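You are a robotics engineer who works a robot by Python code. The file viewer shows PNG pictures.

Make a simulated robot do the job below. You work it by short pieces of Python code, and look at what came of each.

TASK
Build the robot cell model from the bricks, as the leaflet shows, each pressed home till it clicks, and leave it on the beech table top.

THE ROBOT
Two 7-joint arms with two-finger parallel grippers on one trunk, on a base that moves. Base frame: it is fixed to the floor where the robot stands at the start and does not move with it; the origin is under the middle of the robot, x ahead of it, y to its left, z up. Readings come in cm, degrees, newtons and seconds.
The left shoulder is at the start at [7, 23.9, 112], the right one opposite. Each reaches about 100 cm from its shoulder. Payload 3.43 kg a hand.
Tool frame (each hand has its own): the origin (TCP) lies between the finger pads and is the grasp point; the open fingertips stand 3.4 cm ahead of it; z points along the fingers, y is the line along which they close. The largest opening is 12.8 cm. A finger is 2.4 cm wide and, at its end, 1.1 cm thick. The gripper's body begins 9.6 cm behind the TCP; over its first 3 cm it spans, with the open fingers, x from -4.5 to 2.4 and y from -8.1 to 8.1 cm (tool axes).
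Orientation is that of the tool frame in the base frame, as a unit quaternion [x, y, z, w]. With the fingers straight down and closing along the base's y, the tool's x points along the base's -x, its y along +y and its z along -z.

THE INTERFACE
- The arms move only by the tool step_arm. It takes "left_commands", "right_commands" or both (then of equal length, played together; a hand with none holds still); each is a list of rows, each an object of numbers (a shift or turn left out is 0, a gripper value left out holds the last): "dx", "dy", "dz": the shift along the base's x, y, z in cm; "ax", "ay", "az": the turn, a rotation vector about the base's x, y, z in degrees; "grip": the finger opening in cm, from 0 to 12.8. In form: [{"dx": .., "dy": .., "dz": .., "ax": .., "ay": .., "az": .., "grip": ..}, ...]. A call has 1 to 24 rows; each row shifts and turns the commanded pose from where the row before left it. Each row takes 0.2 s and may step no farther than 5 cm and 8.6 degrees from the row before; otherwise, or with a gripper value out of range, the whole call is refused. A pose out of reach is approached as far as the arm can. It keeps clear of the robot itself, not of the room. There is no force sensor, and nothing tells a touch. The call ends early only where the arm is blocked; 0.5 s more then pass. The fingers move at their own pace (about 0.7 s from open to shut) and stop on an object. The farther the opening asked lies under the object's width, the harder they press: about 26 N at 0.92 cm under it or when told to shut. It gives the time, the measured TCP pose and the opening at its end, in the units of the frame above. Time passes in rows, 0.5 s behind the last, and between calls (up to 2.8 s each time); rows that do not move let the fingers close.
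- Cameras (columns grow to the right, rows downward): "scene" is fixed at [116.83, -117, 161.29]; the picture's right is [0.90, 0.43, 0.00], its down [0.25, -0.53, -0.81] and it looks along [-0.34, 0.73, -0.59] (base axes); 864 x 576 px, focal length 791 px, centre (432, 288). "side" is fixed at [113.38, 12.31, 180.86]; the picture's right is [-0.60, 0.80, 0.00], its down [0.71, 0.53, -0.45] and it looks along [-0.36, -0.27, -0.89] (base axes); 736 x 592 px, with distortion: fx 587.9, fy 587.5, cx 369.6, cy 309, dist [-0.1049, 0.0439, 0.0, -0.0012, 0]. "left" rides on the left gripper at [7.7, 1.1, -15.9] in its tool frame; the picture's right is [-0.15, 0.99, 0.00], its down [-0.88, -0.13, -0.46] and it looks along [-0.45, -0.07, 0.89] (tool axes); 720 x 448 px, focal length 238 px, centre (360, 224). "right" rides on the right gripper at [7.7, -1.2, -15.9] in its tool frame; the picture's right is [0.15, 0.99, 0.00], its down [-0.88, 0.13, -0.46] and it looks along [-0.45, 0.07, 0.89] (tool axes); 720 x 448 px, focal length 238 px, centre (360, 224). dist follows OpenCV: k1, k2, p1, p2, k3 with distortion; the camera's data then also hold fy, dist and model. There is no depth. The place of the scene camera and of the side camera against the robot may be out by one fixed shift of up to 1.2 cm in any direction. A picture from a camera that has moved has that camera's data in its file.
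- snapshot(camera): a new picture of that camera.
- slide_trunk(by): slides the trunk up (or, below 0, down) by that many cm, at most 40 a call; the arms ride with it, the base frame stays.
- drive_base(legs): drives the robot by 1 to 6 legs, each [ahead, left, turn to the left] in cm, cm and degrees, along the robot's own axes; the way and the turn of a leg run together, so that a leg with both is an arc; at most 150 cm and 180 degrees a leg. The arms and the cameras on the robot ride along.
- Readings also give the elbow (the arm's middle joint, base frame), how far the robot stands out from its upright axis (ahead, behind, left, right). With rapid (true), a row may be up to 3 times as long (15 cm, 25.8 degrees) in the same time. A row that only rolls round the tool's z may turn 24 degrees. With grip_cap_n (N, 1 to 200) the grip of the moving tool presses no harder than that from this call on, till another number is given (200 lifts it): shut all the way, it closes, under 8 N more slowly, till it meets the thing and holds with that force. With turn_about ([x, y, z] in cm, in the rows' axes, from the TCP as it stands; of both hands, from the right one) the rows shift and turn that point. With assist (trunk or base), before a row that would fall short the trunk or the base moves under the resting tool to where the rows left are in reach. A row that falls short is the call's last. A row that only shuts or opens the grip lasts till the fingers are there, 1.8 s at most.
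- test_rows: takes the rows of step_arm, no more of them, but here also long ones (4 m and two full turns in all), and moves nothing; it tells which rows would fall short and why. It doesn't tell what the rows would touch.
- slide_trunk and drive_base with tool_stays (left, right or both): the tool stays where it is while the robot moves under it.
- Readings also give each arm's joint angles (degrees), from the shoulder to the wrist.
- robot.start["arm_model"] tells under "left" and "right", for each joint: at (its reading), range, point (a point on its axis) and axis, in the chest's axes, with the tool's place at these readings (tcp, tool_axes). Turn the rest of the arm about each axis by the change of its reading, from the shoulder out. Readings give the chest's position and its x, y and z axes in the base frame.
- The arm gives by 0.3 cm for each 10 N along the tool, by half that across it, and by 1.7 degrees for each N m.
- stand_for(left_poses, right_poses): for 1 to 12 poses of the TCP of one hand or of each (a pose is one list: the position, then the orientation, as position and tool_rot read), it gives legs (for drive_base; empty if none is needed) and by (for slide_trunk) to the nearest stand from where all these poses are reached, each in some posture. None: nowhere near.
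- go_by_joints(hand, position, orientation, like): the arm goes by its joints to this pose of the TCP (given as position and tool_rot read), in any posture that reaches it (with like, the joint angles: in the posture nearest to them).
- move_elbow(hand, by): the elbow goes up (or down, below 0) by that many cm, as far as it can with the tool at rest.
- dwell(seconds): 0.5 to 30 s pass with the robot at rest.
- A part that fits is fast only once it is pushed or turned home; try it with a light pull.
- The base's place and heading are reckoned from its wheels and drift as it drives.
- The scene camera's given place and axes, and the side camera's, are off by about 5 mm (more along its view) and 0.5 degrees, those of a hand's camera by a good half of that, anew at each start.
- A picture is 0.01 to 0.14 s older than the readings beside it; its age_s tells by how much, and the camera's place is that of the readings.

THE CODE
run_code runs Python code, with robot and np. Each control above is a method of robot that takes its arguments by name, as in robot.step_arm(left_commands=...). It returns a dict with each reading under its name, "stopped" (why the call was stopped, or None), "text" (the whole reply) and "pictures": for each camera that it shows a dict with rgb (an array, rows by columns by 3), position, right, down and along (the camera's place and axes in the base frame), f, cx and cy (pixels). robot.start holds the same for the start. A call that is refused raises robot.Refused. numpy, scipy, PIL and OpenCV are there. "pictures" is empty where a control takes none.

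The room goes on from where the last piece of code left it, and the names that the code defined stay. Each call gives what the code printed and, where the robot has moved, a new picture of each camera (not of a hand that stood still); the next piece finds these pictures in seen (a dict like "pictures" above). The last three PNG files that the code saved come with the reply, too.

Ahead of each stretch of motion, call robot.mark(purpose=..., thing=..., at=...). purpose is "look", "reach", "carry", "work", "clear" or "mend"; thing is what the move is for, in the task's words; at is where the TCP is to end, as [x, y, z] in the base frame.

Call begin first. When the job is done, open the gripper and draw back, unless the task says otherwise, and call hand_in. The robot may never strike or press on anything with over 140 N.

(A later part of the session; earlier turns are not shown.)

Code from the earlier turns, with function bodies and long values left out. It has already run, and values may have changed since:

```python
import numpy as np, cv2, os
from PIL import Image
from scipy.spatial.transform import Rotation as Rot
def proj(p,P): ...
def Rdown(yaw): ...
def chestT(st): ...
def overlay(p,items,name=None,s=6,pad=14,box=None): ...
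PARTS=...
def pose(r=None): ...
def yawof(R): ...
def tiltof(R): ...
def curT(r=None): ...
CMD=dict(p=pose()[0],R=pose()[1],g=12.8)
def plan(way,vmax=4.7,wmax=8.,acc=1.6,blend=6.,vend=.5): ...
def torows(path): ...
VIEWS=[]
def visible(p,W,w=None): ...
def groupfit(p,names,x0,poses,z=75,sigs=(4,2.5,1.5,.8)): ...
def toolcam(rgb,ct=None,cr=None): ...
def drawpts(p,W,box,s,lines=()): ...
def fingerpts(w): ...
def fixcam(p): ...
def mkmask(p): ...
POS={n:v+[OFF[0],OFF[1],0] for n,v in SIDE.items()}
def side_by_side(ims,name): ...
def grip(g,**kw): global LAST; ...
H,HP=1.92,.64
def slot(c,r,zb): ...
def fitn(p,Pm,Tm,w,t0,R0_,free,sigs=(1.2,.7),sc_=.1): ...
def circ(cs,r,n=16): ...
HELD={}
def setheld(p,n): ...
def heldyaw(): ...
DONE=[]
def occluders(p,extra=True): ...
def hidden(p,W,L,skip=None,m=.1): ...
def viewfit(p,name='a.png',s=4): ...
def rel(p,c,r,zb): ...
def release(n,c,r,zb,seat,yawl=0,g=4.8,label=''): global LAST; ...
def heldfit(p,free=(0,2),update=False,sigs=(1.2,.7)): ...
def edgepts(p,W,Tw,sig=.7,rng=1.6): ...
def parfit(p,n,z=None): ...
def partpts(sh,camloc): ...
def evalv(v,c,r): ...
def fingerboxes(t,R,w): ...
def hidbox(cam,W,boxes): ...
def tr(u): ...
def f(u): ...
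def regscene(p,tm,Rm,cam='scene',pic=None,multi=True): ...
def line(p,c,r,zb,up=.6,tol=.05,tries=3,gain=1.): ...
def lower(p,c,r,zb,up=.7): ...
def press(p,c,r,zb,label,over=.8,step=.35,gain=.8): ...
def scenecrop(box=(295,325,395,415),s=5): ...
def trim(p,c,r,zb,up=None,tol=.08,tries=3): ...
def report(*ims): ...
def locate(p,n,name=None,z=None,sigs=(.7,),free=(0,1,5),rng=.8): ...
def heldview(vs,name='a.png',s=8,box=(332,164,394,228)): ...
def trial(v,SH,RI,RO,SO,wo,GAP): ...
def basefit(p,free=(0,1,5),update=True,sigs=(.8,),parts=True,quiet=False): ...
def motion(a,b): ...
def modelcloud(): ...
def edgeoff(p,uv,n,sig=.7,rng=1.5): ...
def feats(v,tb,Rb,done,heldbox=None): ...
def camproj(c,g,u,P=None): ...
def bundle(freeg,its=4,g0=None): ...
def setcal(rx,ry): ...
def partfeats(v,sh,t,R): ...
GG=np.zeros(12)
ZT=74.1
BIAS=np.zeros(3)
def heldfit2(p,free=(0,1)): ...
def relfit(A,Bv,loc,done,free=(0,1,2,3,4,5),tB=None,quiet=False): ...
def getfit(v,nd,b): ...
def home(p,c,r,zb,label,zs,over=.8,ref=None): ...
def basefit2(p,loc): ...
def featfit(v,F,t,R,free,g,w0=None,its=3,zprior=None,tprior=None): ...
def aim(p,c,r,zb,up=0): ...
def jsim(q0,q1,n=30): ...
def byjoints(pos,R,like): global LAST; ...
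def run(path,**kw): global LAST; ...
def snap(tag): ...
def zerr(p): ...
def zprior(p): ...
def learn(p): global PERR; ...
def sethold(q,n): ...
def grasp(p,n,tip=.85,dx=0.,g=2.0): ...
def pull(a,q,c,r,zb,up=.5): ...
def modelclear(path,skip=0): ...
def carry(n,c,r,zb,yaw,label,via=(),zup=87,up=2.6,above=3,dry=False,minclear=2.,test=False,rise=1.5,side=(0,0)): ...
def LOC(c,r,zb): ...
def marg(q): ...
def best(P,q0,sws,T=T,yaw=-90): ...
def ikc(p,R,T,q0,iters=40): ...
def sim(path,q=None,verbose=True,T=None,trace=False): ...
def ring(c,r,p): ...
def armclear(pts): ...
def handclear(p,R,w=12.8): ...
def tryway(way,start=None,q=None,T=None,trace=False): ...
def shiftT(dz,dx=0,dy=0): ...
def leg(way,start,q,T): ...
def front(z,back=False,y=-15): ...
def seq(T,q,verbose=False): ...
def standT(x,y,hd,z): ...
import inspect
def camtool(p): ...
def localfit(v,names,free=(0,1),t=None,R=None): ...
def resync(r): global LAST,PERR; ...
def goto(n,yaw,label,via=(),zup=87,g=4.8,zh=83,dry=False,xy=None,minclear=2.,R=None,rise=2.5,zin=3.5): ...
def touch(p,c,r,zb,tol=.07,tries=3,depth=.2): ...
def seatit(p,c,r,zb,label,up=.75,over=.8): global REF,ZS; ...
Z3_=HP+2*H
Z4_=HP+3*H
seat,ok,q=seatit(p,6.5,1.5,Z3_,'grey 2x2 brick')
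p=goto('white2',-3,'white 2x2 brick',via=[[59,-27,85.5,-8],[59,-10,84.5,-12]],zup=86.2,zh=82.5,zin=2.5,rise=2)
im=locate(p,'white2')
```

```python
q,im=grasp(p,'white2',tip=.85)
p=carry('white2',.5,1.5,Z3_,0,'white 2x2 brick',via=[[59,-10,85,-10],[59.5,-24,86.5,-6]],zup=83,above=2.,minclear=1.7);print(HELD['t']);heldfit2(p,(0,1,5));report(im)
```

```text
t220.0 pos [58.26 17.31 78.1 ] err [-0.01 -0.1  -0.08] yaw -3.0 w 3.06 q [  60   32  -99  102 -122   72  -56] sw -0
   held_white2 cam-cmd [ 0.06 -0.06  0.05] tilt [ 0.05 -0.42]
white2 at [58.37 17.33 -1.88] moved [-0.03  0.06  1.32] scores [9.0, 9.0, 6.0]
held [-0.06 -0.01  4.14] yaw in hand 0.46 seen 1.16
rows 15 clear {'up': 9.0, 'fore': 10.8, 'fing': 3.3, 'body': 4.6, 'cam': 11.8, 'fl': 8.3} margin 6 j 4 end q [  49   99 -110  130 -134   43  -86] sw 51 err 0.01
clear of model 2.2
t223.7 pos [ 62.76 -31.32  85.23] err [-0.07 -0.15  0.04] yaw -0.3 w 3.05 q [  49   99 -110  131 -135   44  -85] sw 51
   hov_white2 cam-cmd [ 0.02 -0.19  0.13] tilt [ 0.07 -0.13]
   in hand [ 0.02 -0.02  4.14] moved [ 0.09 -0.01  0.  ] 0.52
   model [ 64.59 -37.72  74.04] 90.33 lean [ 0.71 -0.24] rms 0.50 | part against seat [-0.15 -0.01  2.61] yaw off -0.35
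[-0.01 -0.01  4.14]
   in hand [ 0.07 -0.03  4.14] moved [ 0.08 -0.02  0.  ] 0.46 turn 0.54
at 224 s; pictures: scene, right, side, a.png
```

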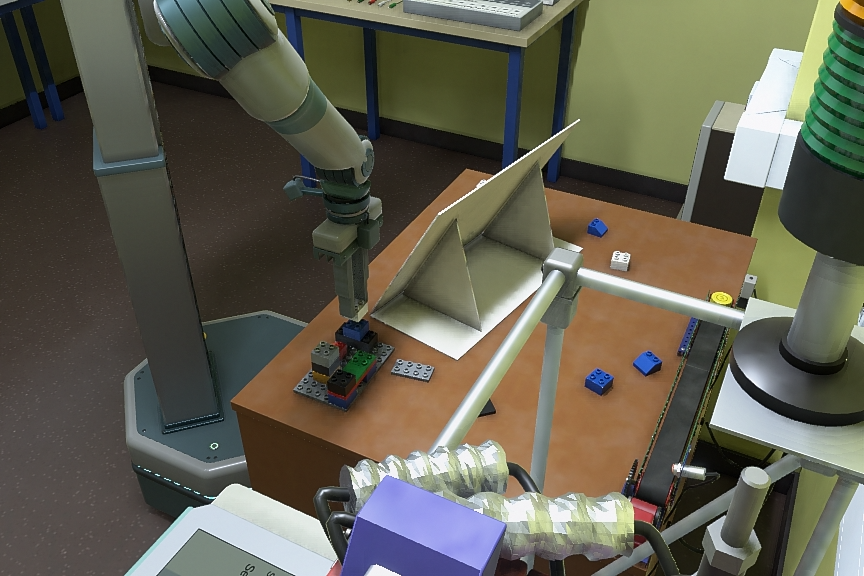

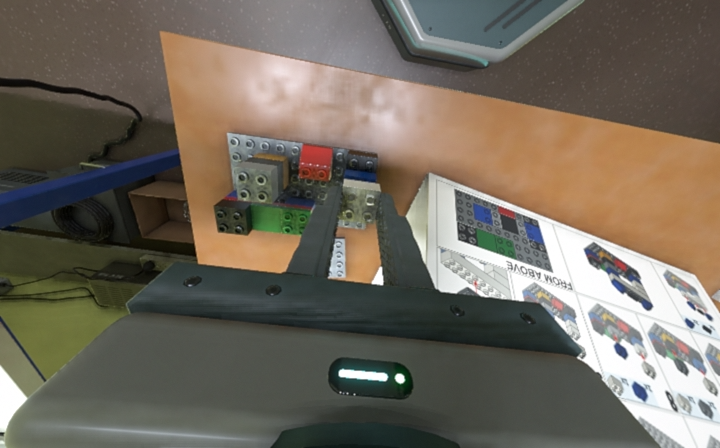

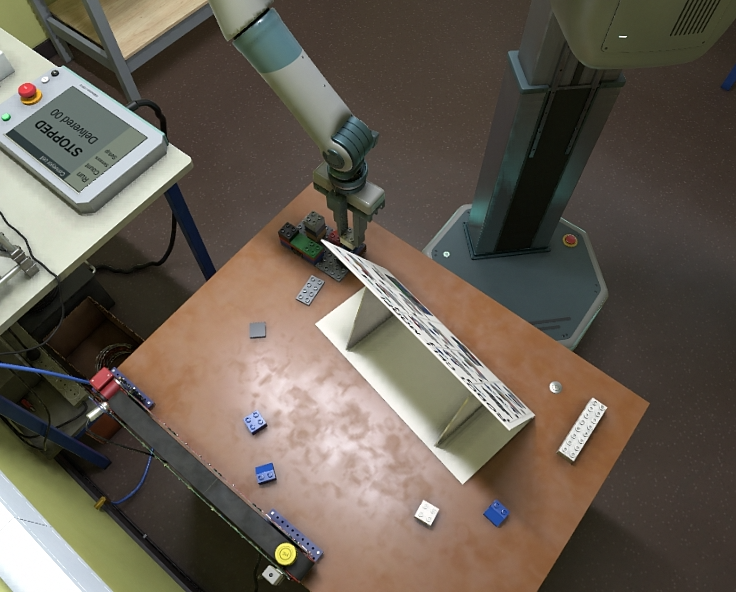

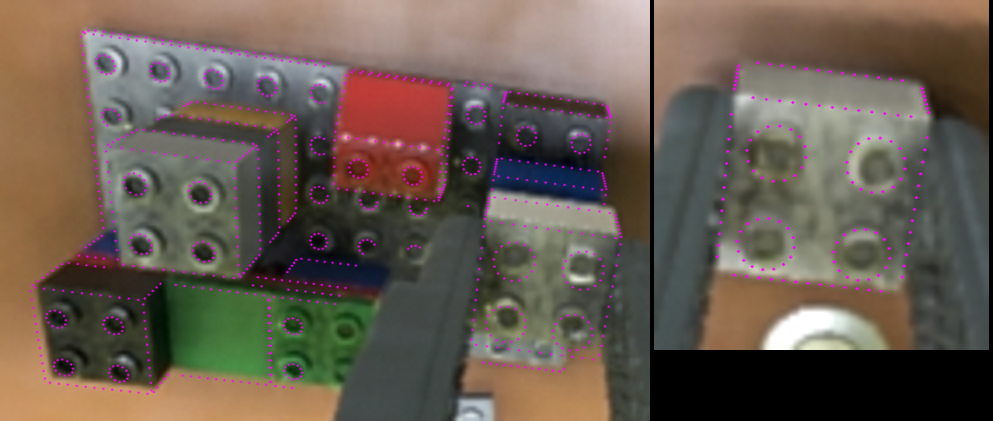

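```python
def zoomheld(v,tx=None,s=9,gam=1.,box=(332,172,390,232)):
    t0=HELD['t'].copy()
    if tx is not None: t0[0]=tx
    t=v['t']+v['R']@t0;R=v['R']@HELD['R'];F=partfeats(v,PARTS[HELD['n']][0],t,R)
    uv=camproj(dict(v=v,t=t,R=R,F=F),GG,np.zeros(6));x0,y0,x1,y1=box
    a=np.asarray(v['rgb'])[y0:y1,x0:x1].astype(float);a=(255*(a/255)**gam).astype(np.uint8);a=cv2.resize(a,None,fx=s,fy=s,interpolation=cv2.INTER_CUBIC)
    for (u,w),k in zip(uv,F[3]):
        if k!=2: cv2.circle(a,(int(((u-x0+.5)*s-.5)*16),int(((w-y0+.5)*s-.5)*16)),14,(255,0,255),-1,cv2.LINE_AA,4)
    return a
Image.fromarray(np.hstack([zoomheld(VIEWS[-2],-.05),zoomheld(VIEWS[-1],-.05),zoomheld(VIEWS[-1],.05)])).save('z1.png')
def edgerep(v,tx):
    t0=HELD['t'].copy();t0[0]=tx;t=v['t']+v['R']@t0;R=v['R']@HELD['R'];F=partfeats(v,PARTS[HELD['n']][0],t,R);c=dict(v=v,t=t,R=R,F=F)
    uv=camproj(c,GG,np.zeros(6));tt=camproj(c,GG,np.zeros(6),F[0]+.02*F[1])-uv;tt/=np.linalg.norm(tt,axis=1)[:,None];n=np.stack([tt[:,1],-tt[:,0]],1)
    d,gm,ok=edgeoff(v,uv,n,rng=1.8);Pt=F[0]@HELD['R'].T
    for nm,m in (('front bottom',(F[3]==3)&(Pt[:,0]>1.5)&(np.abs(Pt[:,2])<.01)),('front top',(F[3]==0)&(Pt[:,0]>1.5)),('rear top',(F[3]==0)&(Pt[:,0]<-1.5))):
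        m=m&ok&(np.abs(n[:,1])>.9);print(v['tag'],nm,m.sum(),np.median((d*n[:,1])[m]).round(2) if m.sum() else None,gm[m].mean().round(0) if m.sum() else None)
    for k in (1,2):
        m=(F[3]==k)&ok;A=np.c_[n[m],np.ones(m.sum())]*gm[m,None];print('  circles',k,np.linalg.lstsq(A,d[m]*gm[m],rcond=None)[0])
edgerep(VIEWS[-2],-.05);edgerep(VIEWS[-1],-.05)
```

```text
held_white2 front bottom 24 -0.1 34.0
held_white2 front top 20 -0.2 16.0
held_white2 rear top 21 0.3 39.0
  circles 1 [ 0.03  0.4  -0.24]
  circles 2 [-0.06 -0.65  0.48]
hov_white2 front bottom 0 None None
hov_white2 front top 20 -0.94 20.0
hov_white2 rear top 8 -0.99 10.0
  circles 1 [ 0.12 -0.53 -0.45]
  circles 2 [-0.21 -0.53  0.93]
at 224 s; pictures: z1.png
```

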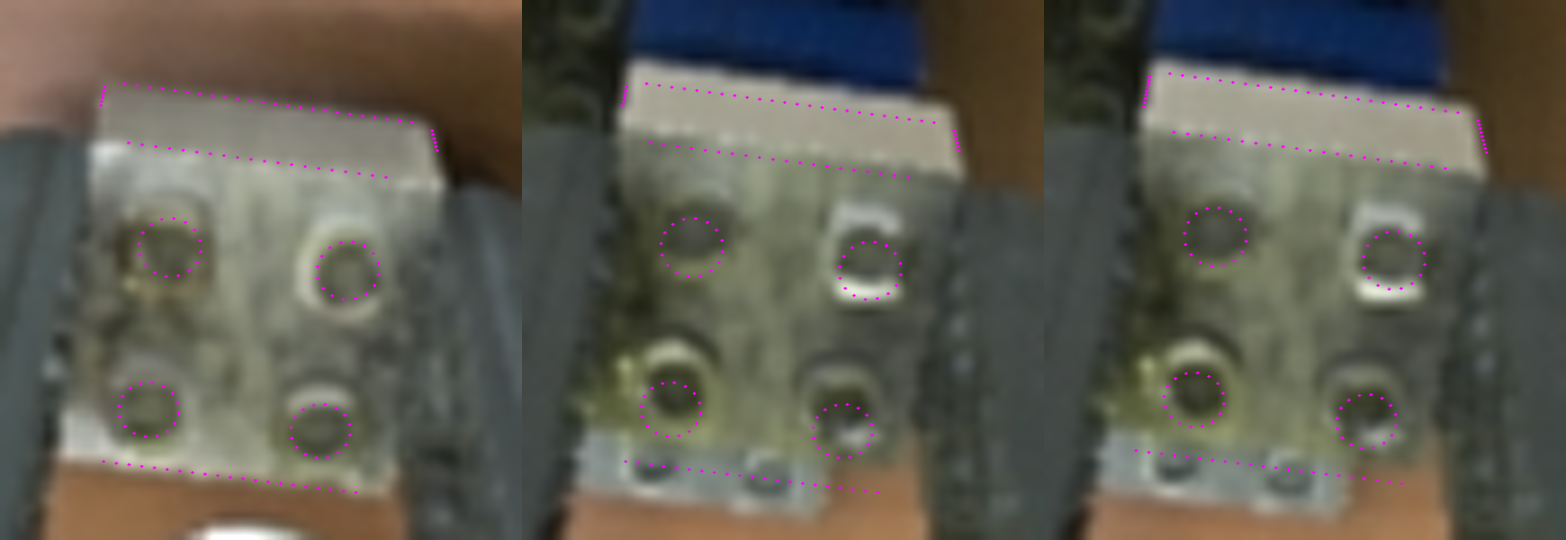

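```python
def heldfit6(v,t0,R0_,free=(0,1,2,3,4,5),its=6,verbose=True):
    t=v['t']+v['R']@t0;R=v['R']@R0_;sh=PARTS[HELD['n']][0]
    for k in range(2): t,R,s=featfit(v,partfeats(v,sh,t,R),t,R,free,GG,its=its)
    th=v['R'].T@(t-v['t']);Rh=v['R'].T@R
    if verbose: print(v['tag'],th,'rot(tool)',np.degrees(Rot.from_matrix(Rh@HELD['R'].T).as_rotvec()),round(s,3))
    return th,Rh,s
v=VIEWS[-1];res=[]
for a in (0,3,5,7):
    for z in (4.14,4.4):
        Ry=Rot.from_rotvec([0,np.radians(a),0]).as_matrix()
        res.append(heldfit6(v,np.array([.05+.02*a-.39*(z-4.14),0,z]),Ry@HELD['R'],free=(0,2,4)))
heldfit6(VIEWS[-2],np.array([-.05,0,4.14]),HELD['R'],free=(0,2,4))
th,Rh,s=min(res,key=lambda r:r[2]);sv=dict(HELD);HELD.update(t=th,R=Rh);a=zoomheld(v);HELD.update(sv)
im=robot.snapshot(camera='scene')['pictures']['scene']['rgb'];b=cv2.resize(np.asarray(im)[285:345,325:385],None,fx=9,fy=9,interpolation=cv2.INTER_CUBIC)
im=robot.snapshot(camera='side')['pictures']['side']['rgb'];c_=cv2.resize(np.asarray(im)[205:265,320:380],None,fx=9,fy=9,interpolation=cv2.INTER_CUBIC)
Image.fromarray(np.hstack([a,b,c_])).save('z1.png')
```

```text
hov_white2 [ 0.05 -0.    4.74] rot(tool) [0.04 4.87 0.01] 0.35
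hov_white2 [ 0.05 -0.    4.74] rot(tool) [0.04 4.88 0.01] 0.349
hov_white2 [ 0.05 -0.    4.74] rot(tool) [0.02 4.86 0.  ] 0.349
hov_white2 [ 0.05 -0.    4.74] rot(tool) [0.02 4.87 0.  ] 0.348
hov_white2 [ 0.05 -0.    4.74] rot(tool) [-0.    4.88 -0.  ] 0.346
hov_white2 [ 0.05 -0.    4.74] rot(tool) [-0.    4.86 -0.  ] 0.349
hov_white2 [ 0.04 -0.    4.74] rot(tool) [-0.02  4.87 -0.01] 0.352
hov_white2 [ 0.05 -0.    4.74] rot(tool) [-0.02  4.87 -0.01] 0.35
held_white2 [-0.03 -0.    4.07] rot(tool) [0.01 0.16 0.  ] 0.391
at 224 s; pictures: z1.png
```

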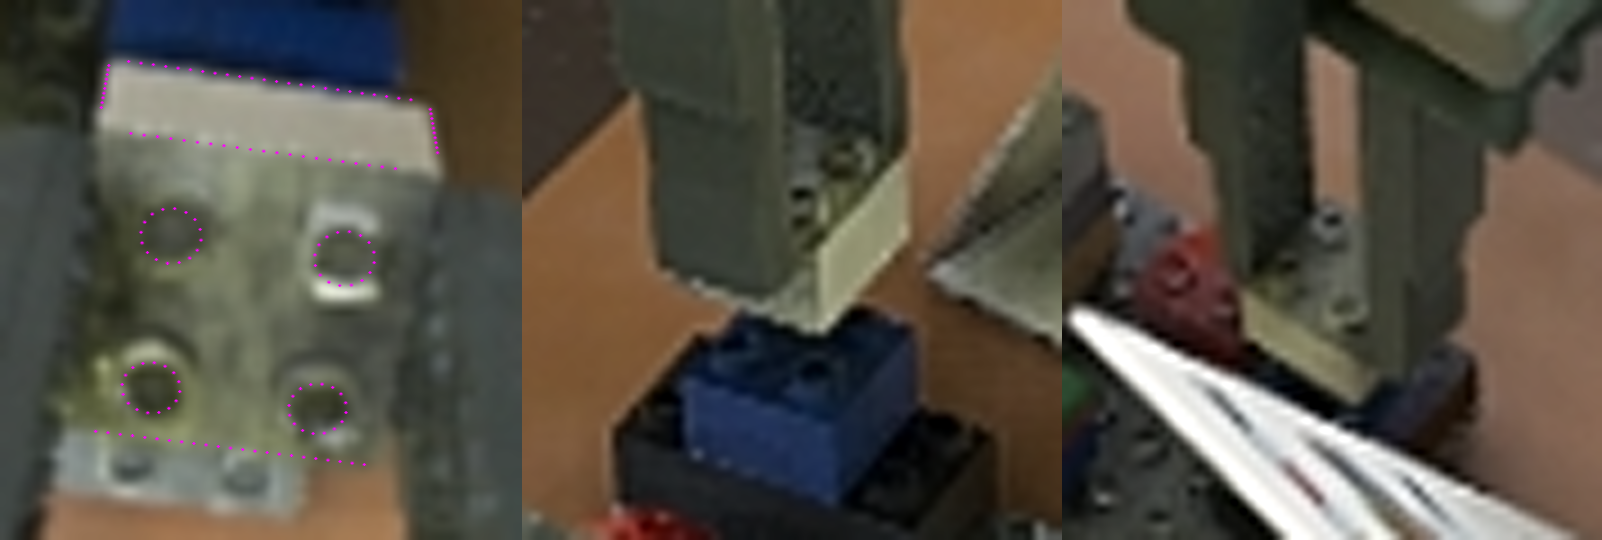

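```python
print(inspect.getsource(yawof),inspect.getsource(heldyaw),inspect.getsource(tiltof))
def aim(p,c,r,zb,up=0):
    loc=np.array([(4.5-c)*1.6,(2.5-r)*1.6,zb]);t,R=basefit2(p,loc);d=p['t']+p['R']@HELD['t']-(t+R@loc)-BIAS
    dy=(POS['base'][2]-yawof(p['R'])-heldyaw()+45)%90-45
    if 'd' not in p: print('   model',t,round(POS['base'][2],2),'lean',np.degrees(R[:2,2]),f"rms {p.get('z1',0):.2f}",'| part against seat',d,'yaw off',round(-dy,2))
    p['d']=d;p['mz']=t[2]-ZT;Rc=Rdown(yawof(p['cmd'][1])+dy*.7)@HELD.get('L',np.eye(3))
    return p['cmd'][0]-d+[0,0,up]+(p['cmd'][1]-Rc)@HELD['t'],Rc
RyT=lambda a:Rot.from_rotvec([0,np.radians(a),0]).as_matrix()
RH0=HELD['R'].copy();y0_=heldyaw()
HELD.update(t=np.array([.04,-.01,4.68]),R=RyT(4.7)@RH0,L=RyT(-4.7));print(y0_,heldyaw())
p=VIEWS[-1];p.pop('d');p.pop('fit3');a,R=aim(p,.5,1.5,Z3_,.85);print(a,CMD['p'],(R@HELD['R'])[:,2])
path=plan([(a,R,None)],vmax=.6,wmax=2);sim(path)
robot.mark(purpose='carry',thing='white 2x2 brick',at=[float(x) for x in a])
run(path);p=snap('low');aim(p,.5,1.5,Z3_)
heldfit6(p,HELD['t'],HELD['R'],free=(0,1));heldfit6(p,HELD['t'],HELD['R'],free=(0,2,4));viewfit(p);report(zoomheld(p))
```

```text
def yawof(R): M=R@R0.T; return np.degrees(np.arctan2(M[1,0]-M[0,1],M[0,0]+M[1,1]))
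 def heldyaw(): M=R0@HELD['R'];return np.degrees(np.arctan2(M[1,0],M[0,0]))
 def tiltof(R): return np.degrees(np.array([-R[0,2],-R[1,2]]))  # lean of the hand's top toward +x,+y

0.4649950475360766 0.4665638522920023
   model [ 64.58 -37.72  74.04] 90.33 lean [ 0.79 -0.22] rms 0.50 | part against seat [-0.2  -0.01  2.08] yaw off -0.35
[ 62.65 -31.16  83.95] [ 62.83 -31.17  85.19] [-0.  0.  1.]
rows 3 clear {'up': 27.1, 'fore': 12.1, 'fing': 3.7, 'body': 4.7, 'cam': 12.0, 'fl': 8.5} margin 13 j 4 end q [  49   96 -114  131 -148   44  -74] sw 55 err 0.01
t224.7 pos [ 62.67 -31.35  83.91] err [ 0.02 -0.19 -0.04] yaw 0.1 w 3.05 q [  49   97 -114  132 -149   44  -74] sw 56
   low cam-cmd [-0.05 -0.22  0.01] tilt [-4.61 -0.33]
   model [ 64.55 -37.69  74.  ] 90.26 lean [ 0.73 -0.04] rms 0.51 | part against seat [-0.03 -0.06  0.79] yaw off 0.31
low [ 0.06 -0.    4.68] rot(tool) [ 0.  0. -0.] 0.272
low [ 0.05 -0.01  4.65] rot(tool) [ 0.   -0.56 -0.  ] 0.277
at 225 s; pictures: scene, right, side, a.png
```

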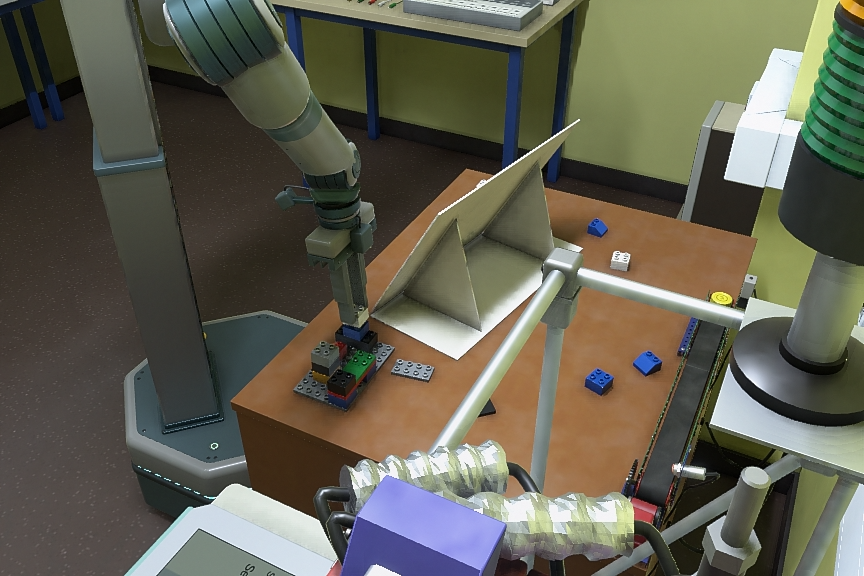

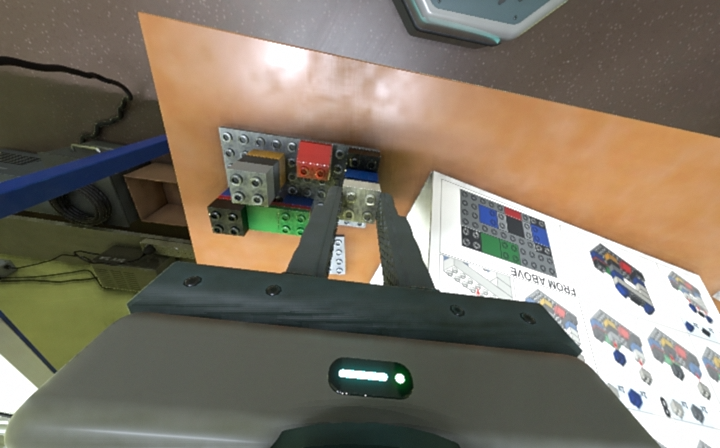

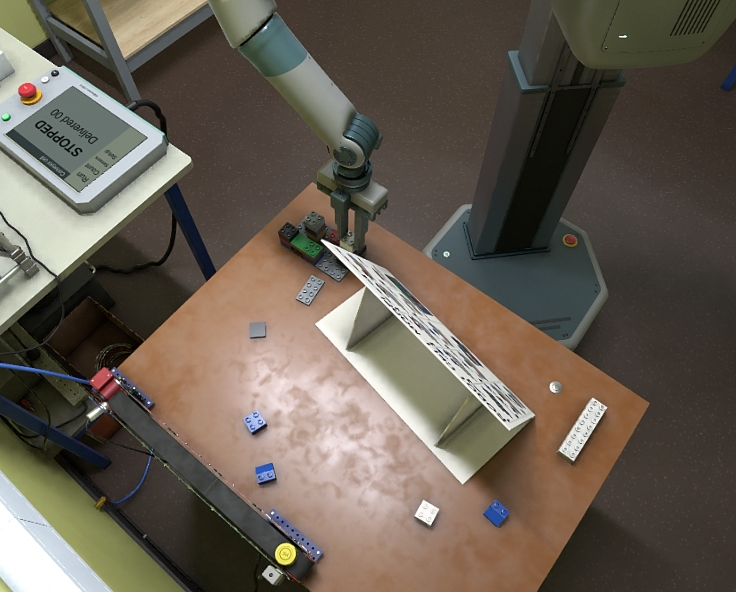

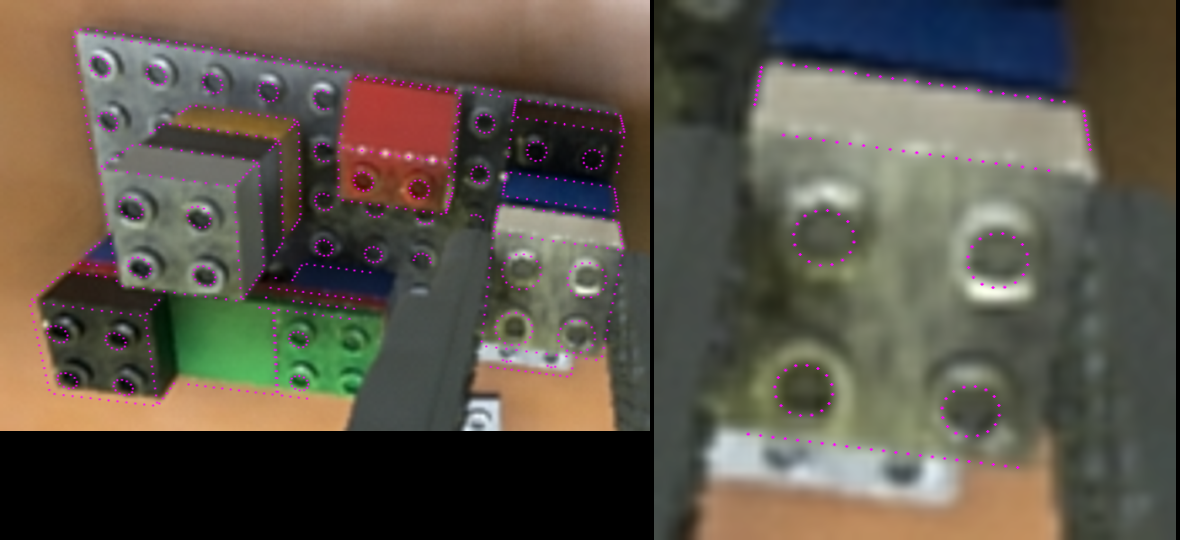

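```python
loc=LOC(.5,1.5,Z3_)
def freefit(v,loc,loc_w=True):
    t,R=v['fit3'];hb=('held',PARTS[HELD['n']][0],v['t']+v['R']@HELD['t'],v['R']@HELD['R']) if HELD else None
    F=feats(v,t,R,DONE,hb);d=np.linalg.norm(proj(v,F[0]@R.T+t)-proj(v,t+R@loc),axis=1);w0=.4+np.exp(-(d/60)**2) if loc_w else None
    t2,R2,s=featfit(v,F,t,R,(0,1,2,3,4,5),GG,w0,its=8)
    print('   free fit',t2,'lean',np.degrees(R2[:2,2]),round(s,3),'seat in tool',v['R'].T@(t+R@loc-v['t']),'->',v['R'].T@(t2+R2@loc-v['t']));return t2,R2
freefit(p,loc);freefit(p,loc,False);freefit(VIEWS[-2],loc);print(HELD['t'])
```

```text
free fit [ 64.56 -37.73  73.78] lean [ 2.22 -0.35] 0.442 seat in tool [0.07 0.04 5.47] -> [-0.04 -0.02  5.63]
   free fit [ 64.55 -37.73  73.78] lean [ 2.33 -0.32] 0.436 seat in tool [0.07 0.04 5.47] -> [-0.04 -0.02  5.63]
   free fit [ 64.56 -37.74  73.9 ] lean [ 2.19 -0.61] 0.446 seat in tool [-0.17  0.    6.76] -> [-0.25 -0.05  6.81]
[ 0.04 -0.01  4.68]
at 225 s; pictures: none, as the robot has not moved
```

```python
def localfit(v,loc,t,R,free=(0,1),dz=2.0):
    hb=('held',PARTS[HELD['n']][0],v['t']+v['R']@HELD['t'],v['R']@HELD['R']) if HELD else None
    F=feats(v,t,R,DONE,hb);m=(np.abs(F[0][:,1]-loc[1])<1.7)&(F[0][:,2]>loc[2]-dz)&(np.abs(F[0][:,0]-loc[0])<1.7)&(F[3]!=2)
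    F=[a[m] for a in F];t2,R2,s=featfit(v,F,t,R,free,GG,its=5);sB=v['R'].T@(t2+R2@loc-v['t'])
    return sB,F,t2,R2,s
ims=[]
for v in (VIEWS[-2],VIEWS[-1]):
    for t,R in (v['fit3'],freefit(v,loc)):
        sB,F,t2,R2,s=localfit(v,loc,t,R);print(v['tag'],v['R'].T@(t+R@loc-v['t']),'->',sB,len(F[0]),round(s,2))
    uv=camproj(dict(v=v,t=t2,R=R2,F=F),GG,np.zeros(6));x0,y0,x1,y1=(332,150,390,200);s=12
    a=np.asarray(v['rgb'])[y0:y1,x0:x1].astype(float);a=(255*(a/255)**.6).astype(np.uint8);a=cv2.resize(a,None,fx=s,fy=s,interpolation=cv2.INTER_CUBIC)
    for (u,w) in uv: cv2.circle(a,(int(((u-x0+.5)*s-.5)*16),int(((w-y0+.5)*s-.5)*16)),24,(255,0,255),-1,cv2.LINE_AA,4)
    ims.append(a)
Image.fromarray(np.hstack(ims)).save('z1.png')
```

```text
free fit [ 64.56 -37.74  73.9 ] lean [ 2.19 -0.61] 0.446 seat in tool [-0.17  0.    6.76] -> [-0.25 -0.05  6.81]
hov_white2 [-0.17  0.    6.76] -> [-0.16 -0.07  6.76] 40 0.22
hov_white2 [-0.25 -0.05  6.81] -> [-0.21 -0.07  6.81] 38 0.17
   free fit [ 64.56 -37.73  73.78] lean [ 2.22 -0.35] 0.442 seat in tool [0.07 0.04 5.47] -> [-0.04 -0.02  5.63]
low [0.07 0.04 5.47] -> [ 0.09 -0.07  5.47] 38 0.5
low [-0.04 -0.02  5.63] -> [ 0.04 -0.07  5.62] 24 0.3
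at 225 s; pictures: z1.png
```

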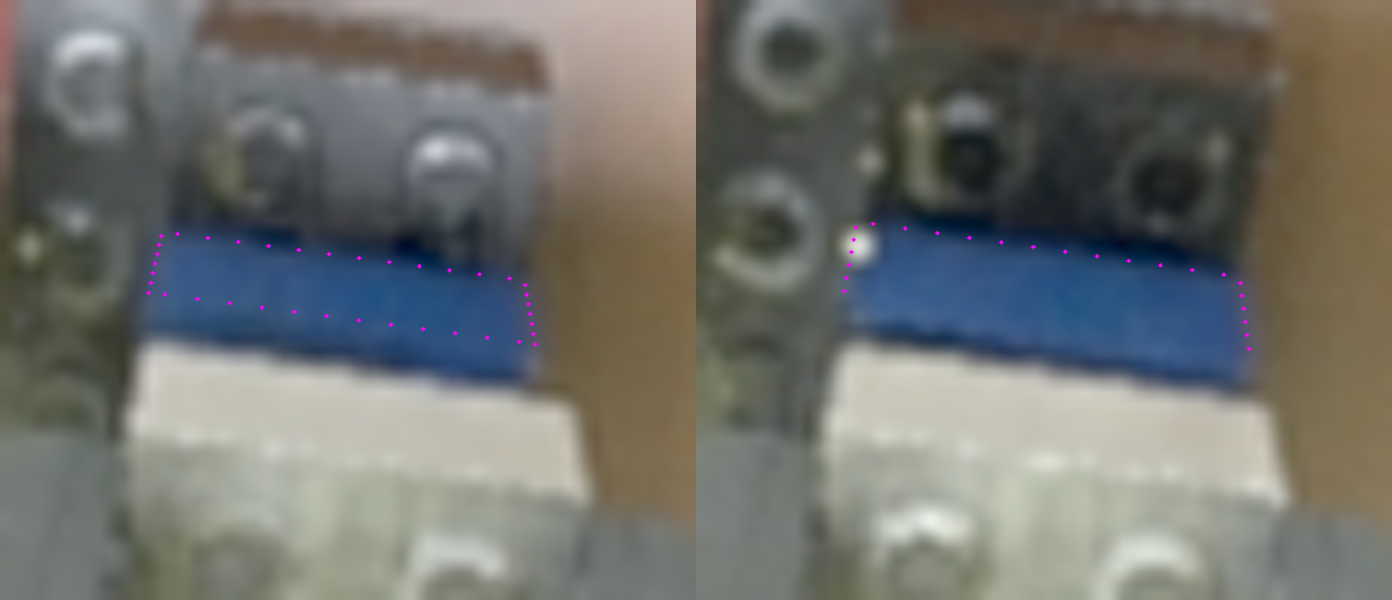

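```python
BIAS=np.array([0,-.06,0])
p,ZS,REF=touch(p,.5,1.5,Z3_);heldfit6(p,HELD['t'],HELD['R'],free=(0,1));ok=False
if np.hypot(*p['dt'][:2])<.075:
    seat,q=home(p,.5,1.5,Z3_,'white 2x2 brick',ZS,over=.8,ref=REF);heldfit6(q,HELD['t'],HELD['R'],free=(0,2,4))
    if q['gap']<.2 and q['slip']<.08: seat,ok=pull(seat,q,.5,1.5,Z3_)
print(ok);report(scenecrop((300,290,400,390)))
```

```text
t225.6 pos [ 62.57 -31.12  83.72] err [-0.11  0.04  0.36] yaw -0.2 w 3.05 q [  49   97 -114  131 -149   44  -73] sw 56
   touch cam-cmd [-0.07 -0.03  0.55] tilt [-4.45 -0.27]
   model [ 64.65 -37.68  74.15] 90.3 lean [0.89 1.12] rms 0.46 | part against seat [-0.17  0.09  0.71] yaw off -0.18
   low touch model lean [-0.33  1.56] z 0.38 seat in tool [0.07 0.04 5.47] -> [0.03 0.02 5.25] rms 0.15
   in contact, off by [0.04 0.02 0.36] z corr 0.21
touch [-0.02  0.01  4.89] rot(tool) [0. 0. 0.] 0.342
t226.6 pos [ 62.59 -31.03  83.39] err [-0.09  0.13  0.82] yaw -0.2 w 3.08 q [  48   96 -114  131 -149   44  -73] sw 56
   press cam-cmd [-0.05  0.08  1.09] tilt [-4.46 -0.13]
   model [ 64.62 -37.72  74.26] 90.14 lean [0.49 1.75] rms 0.47 | part against seat [-0.01  0.17  0.23] yaw off -0.08
   low press model lean [-0.75  2.39] z 0.48 seat in tool [0.07 0.04 5.47] -> [ 0.08 -0.05  5.  ] rms 0.16
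   in hand [-0.05  0.01  4.89] moved [-0.01  0.02  0.  ] 0.58
   gap 0.11 slip sign 0.01
press [ 0.18 -0.01  4.31] rot(tool) [0.01 2.04 0.  ] 0.5
t227.5 pos [ 62.75 -31.33  83.97] err [ 0.07 -0.17 -0.02] yaw -0.5 w 3.06 q [  48   97 -114  132 -149   44  -74] sw 55
   pull cam-cmd [ 0.13 -0.21  0.13] tilt [-4.43 -0.42]
   model [ 64.77 -37.92  75.24] 90.35 lean [0.51 1.88] rms 0.46 | part against seat [ 0.05  0.1  -0.27] yaw off -0.33
hand rose 0.52 model scale 1.0205 shift [-0.95  2.08] 0.81 NOT SURE
False
at 228 s; pictures: scene, side, a.png
```

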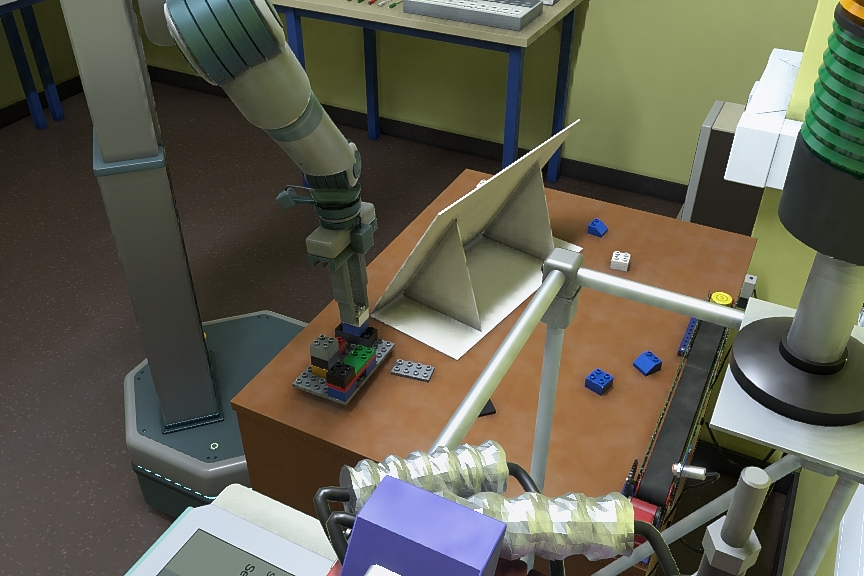

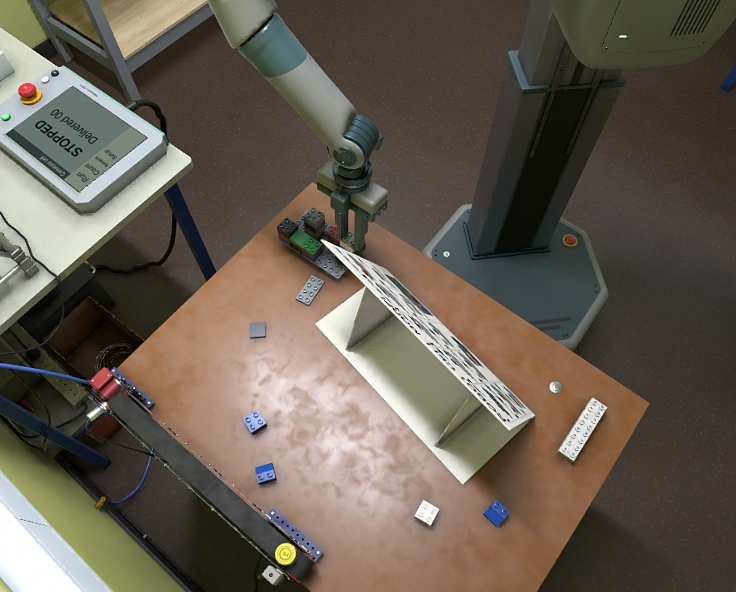

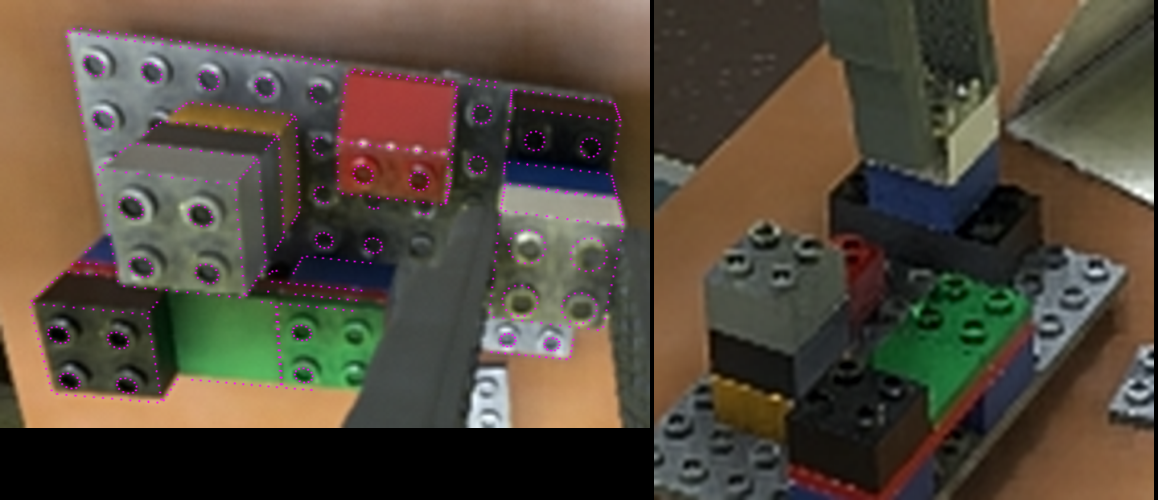

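```python
ims=[]
for v in VIEWS[-4:]:
    x0,y0,x1,y1=(332,155,390,235);s=8
    a=np.asarray(v['rgb'])[y0:y1,x0:x1].astype(float);a=(255*(a/255)**.7).astype(np.uint8);a=cv2.resize(a,None,fx=s,fy=s,interpolation=cv2.INTER_CUBIC)
    for y_ in range(0,80,10): a[y_*s,::5]=(255,255,0)
    ims.append(a)
    if v is not REF: relfit(REF,v,loc,DONE)
    heldfit6(v,np.array([.05,0,4.6]),HELD['R'],free=(0,1,2,4))
Image.fromarray(np.hstack(ims)).save('z1.png')
im=robot.snapshot(camera='scene')['pictures']['scene']['rgb'];Image.fromarray(cv2.resize(np.asarray(im)[295:355,325:385],None,fx=12,fy=12,interpolation=cv2.INTER_CUBIC)).save('z2.png')
```

```text
low [ 0.05 -0.01  4.67] rot(tool) [ 0.   -0.54 -0.  ] 0.272
   low touch model lean [-0.33  1.56] z 0.38 seat in tool [0.07 0.04 5.47] -> [0.03 0.02 5.25] rms 0.15
touch [ 0.04 -0.    4.66] rot(tool) [-0.  -0.8 -0. ] 0.295
   low press model lean [-0.75  2.39] z 0.48 seat in tool [0.07 0.04 5.47] -> [ 0.08 -0.05  5.  ] rms 0.16
press [0.14 0.05 4.44] rot(tool) [0.02 2.38 0.01] 0.356
   low pull model lean [-0.71  2.32] z 1.41 seat in tool [0.07 0.04 5.47] -> [0.06 0.   4.52] rms 0.17
pull [0.14 0.04 4.54] rot(tool) [0.04 4.35 0.03] 0.382
at 228 s; pictures: z1.png, z2.png
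```

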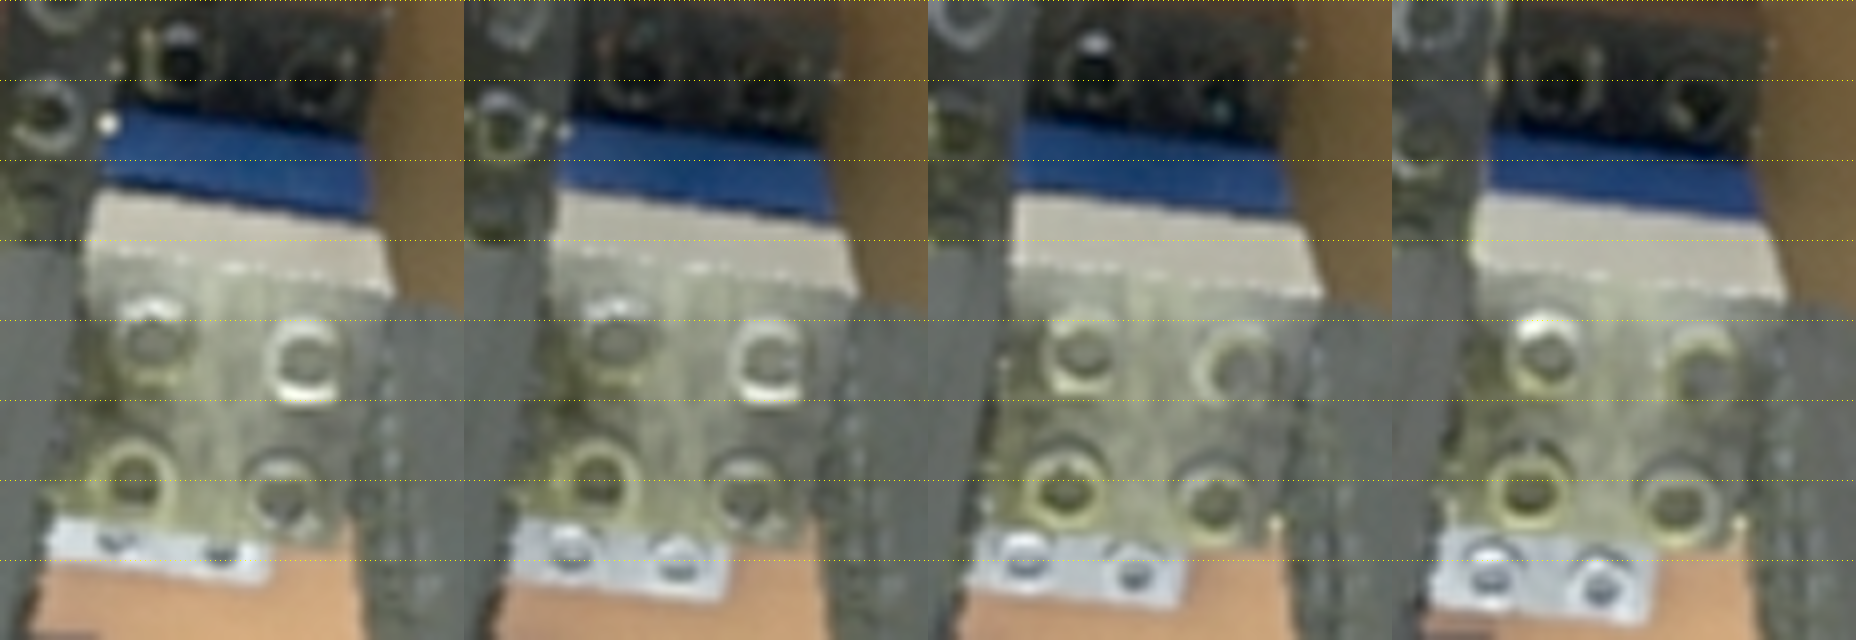

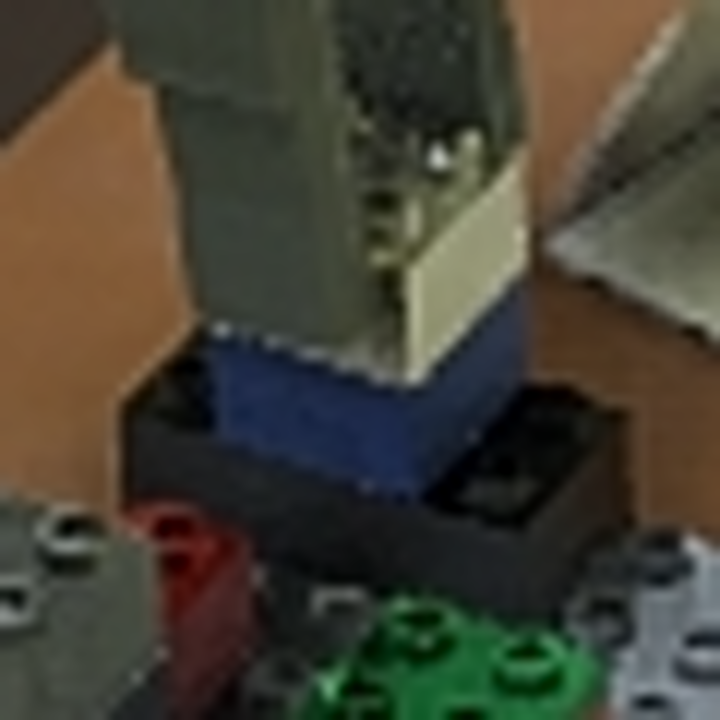

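```python
seat=np.r_[CMD['p'][:2],82.98];BIAS=np.zeros(3)
release('white2',.5,1.5,Z3_,seat,label='white 2x2 brick')
print(POS['blue2'])
path=goto('blue2',-18.4,'fourth blue 2x2 brick',via=[[70,-40,87.5,-5],[86,-42,87]],zup=87.3,zh=82.5,zin=3,rise=2,dry=True)
```

```text
released white2 4.77 None
[102.36 -23.76 -18.4 ]
rows 15 clear {'up': 13.4, 'fore': 12.7, 'fing': 2.9, 'body': 3.4, 'cam': 8.8, 'fl': 9.1} margin 11 j 4 end q [  57   63  -86   45  -82   62 -137] sw 19 err 0.01
clear of model 3.7
at 228 s; pictures: scene, right, side
```

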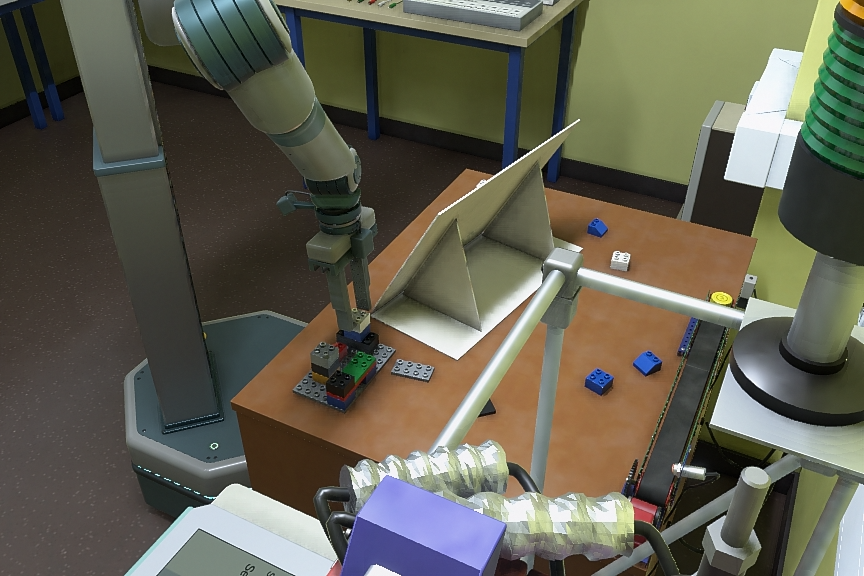

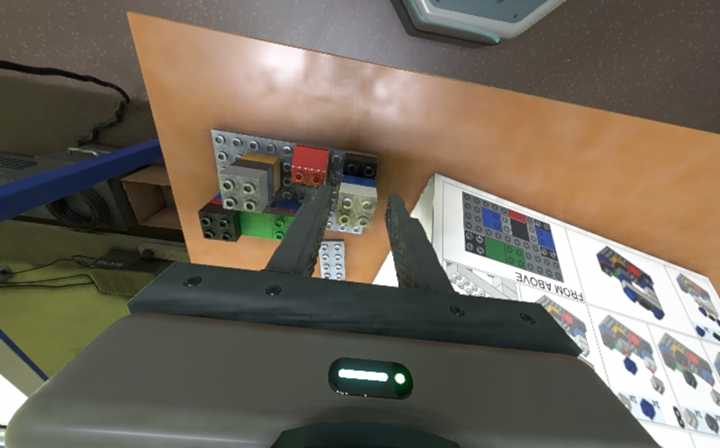

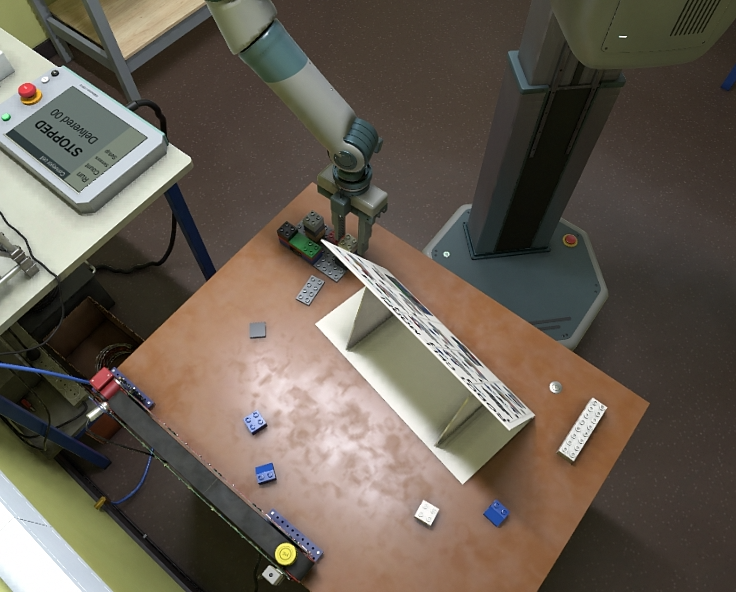

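```python
p0=snap('after');basefit2(p0,loc);print(POS['base'])
p=goto('blue2',-18.4,'fourth blue 2x2 brick',via=[[70,-40.5,87.5,-5],[86,-42,87]],zup=87.3,zh=82.5,zin=3,rise=2);im=locate(p,'blue2');Image.fromarray(im).save('a.png')
```

```text
after cam-cmd [ 0.1  -0.06  0.18] tilt [-4.49 -0.52]
[ 64.89 -37.85  88.64]
rows 15 clear {'up': 13.4, 'fore': 13.0, 'fing': 2.9, 'body': 3.6, 'cam': 8.8, 'fl': 9.2} margin 11 j 4 end q [  57   63  -85   45  -83   62 -137] sw 19 err 0.01
clear of model 3.6
t232.8 pos [102.34 -23.75  82.36] err [-0.02  0.01 -0.14] yaw -18.4 w 4.77 q [  57   65  -86   48  -82   61 -136] sw 20
   h_blue2 cam-cmd [-0.05 -0.09 -0.04] tilt [-0.04 -0.57]
blue2 at [102.3  -23.61 -18.09] moved [-0.06  0.14  0.31] scores [9.2, 6.1, 6.0]
at 233 s; pictures: scene, right, side, a.png
```

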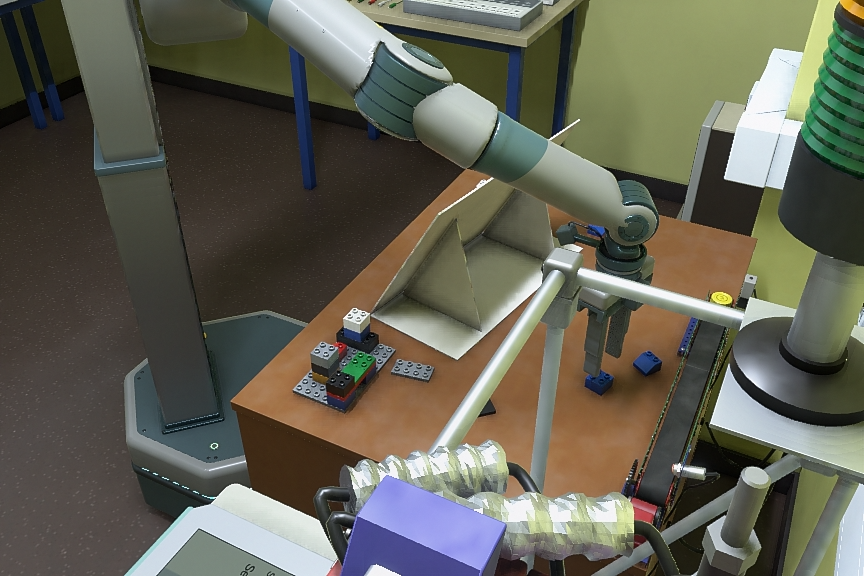

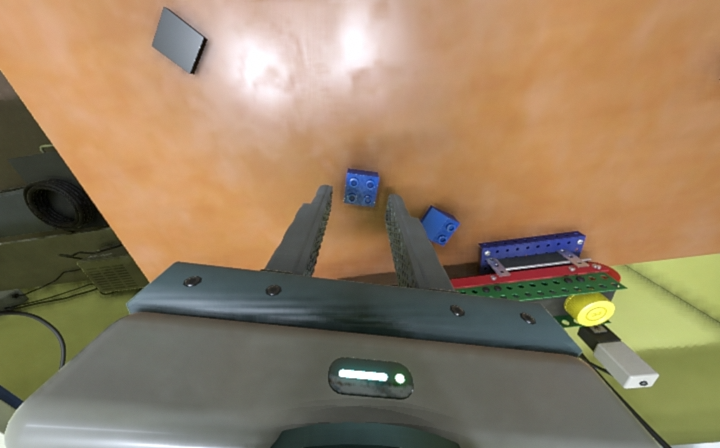

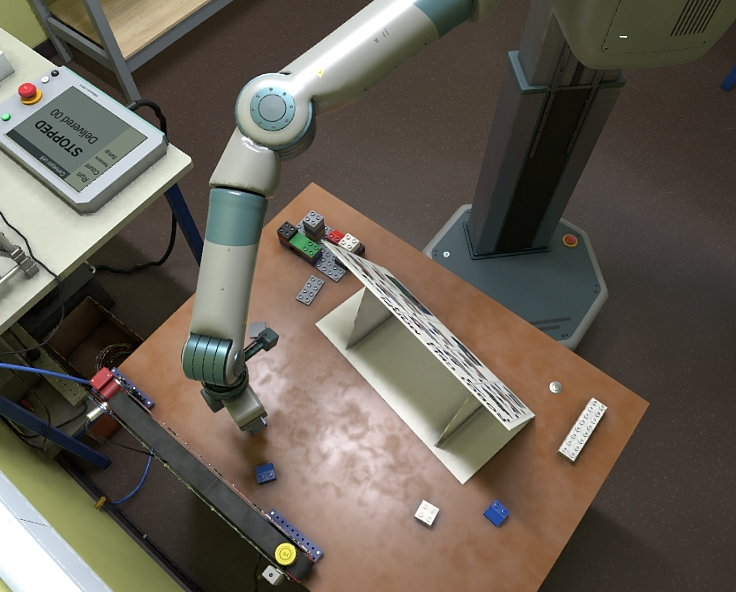

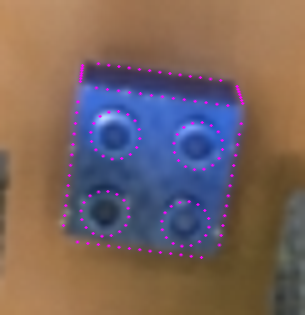

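```python
q,im=grasp(p,'blue2',tip=.6)
p=carry('blue2',6.5,1.5,Z4_,0,'fourth blue 2x2 brick',via=[[86,-41,87.5]],zup=83,above=2.3);print(HELD['t']);heldfit6(p,HELD['t'],HELD['R'],free=(0,2,4));heldfit6(q,HELD['t'],HELD['R'],free=(0,2,4));report(zoomheld(p,gam=.7))
```

```text
t234.3 pos [102.33 -23.66  78.  ] err [-0.02 -0.14 -0.01] yaw -17.9 w 3.06 q [  53   59  -85   39  -80   59 -142] sw 21
   held_blue2 cam-cmd [ 0.   -0.02  0.02] tilt [ 0.04 -0.17]
blue2 at [102.36 -23.55 -17.79] moved [0.06 0.07 0.3 ] scores [9.0, 9.0, 5.7]
held [-0.03 -0.01  3.97] yaw in hand 0.16 seen 0.4
rows 14 clear {'up': 11.1, 'fore': 12.7, 'fing': 10.7, 'body': 6.6, 'cam': 8.4, 'fl': 10.3} margin 18 j 4 end q [  45  109 -112  125 -128   31 -100] sw 61 err 0.01
clear of model 2.2
t238.7 pos [ 63.22 -41.06  86.92] err [ 0.09 -0.16 -0.07] yaw -1.6 w 3.06 q [  47  109 -113  124 -126   31 -102] sw 60
   hov_blue2 cam-cmd [ 0.12 -0.03  0.03] tilt [ 0.45 -0.26]
   in hand [-0.04 -0.01  3.97] moved [-0.01 -0.   -0.  ] 0.47
   model [ 64.74 -37.82  74.08] 88.77 lean [ 0.63 -0.24] rms 0.45 | part against seat [0.12 0.09 2.57] yaw off -0.37
[-0.04 -0.01  3.97]
hov_blue2 [ 0.02 -0.01  4.05] rot(tool) [0.09 3.03 0.01] 0.325
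held_blue2 [-0.03 -0.01  3.96] rot(tool) [-0.01 -0.04 -0.  ] 0.366
at 239 s; pictures: scene, right, side, a.png
```

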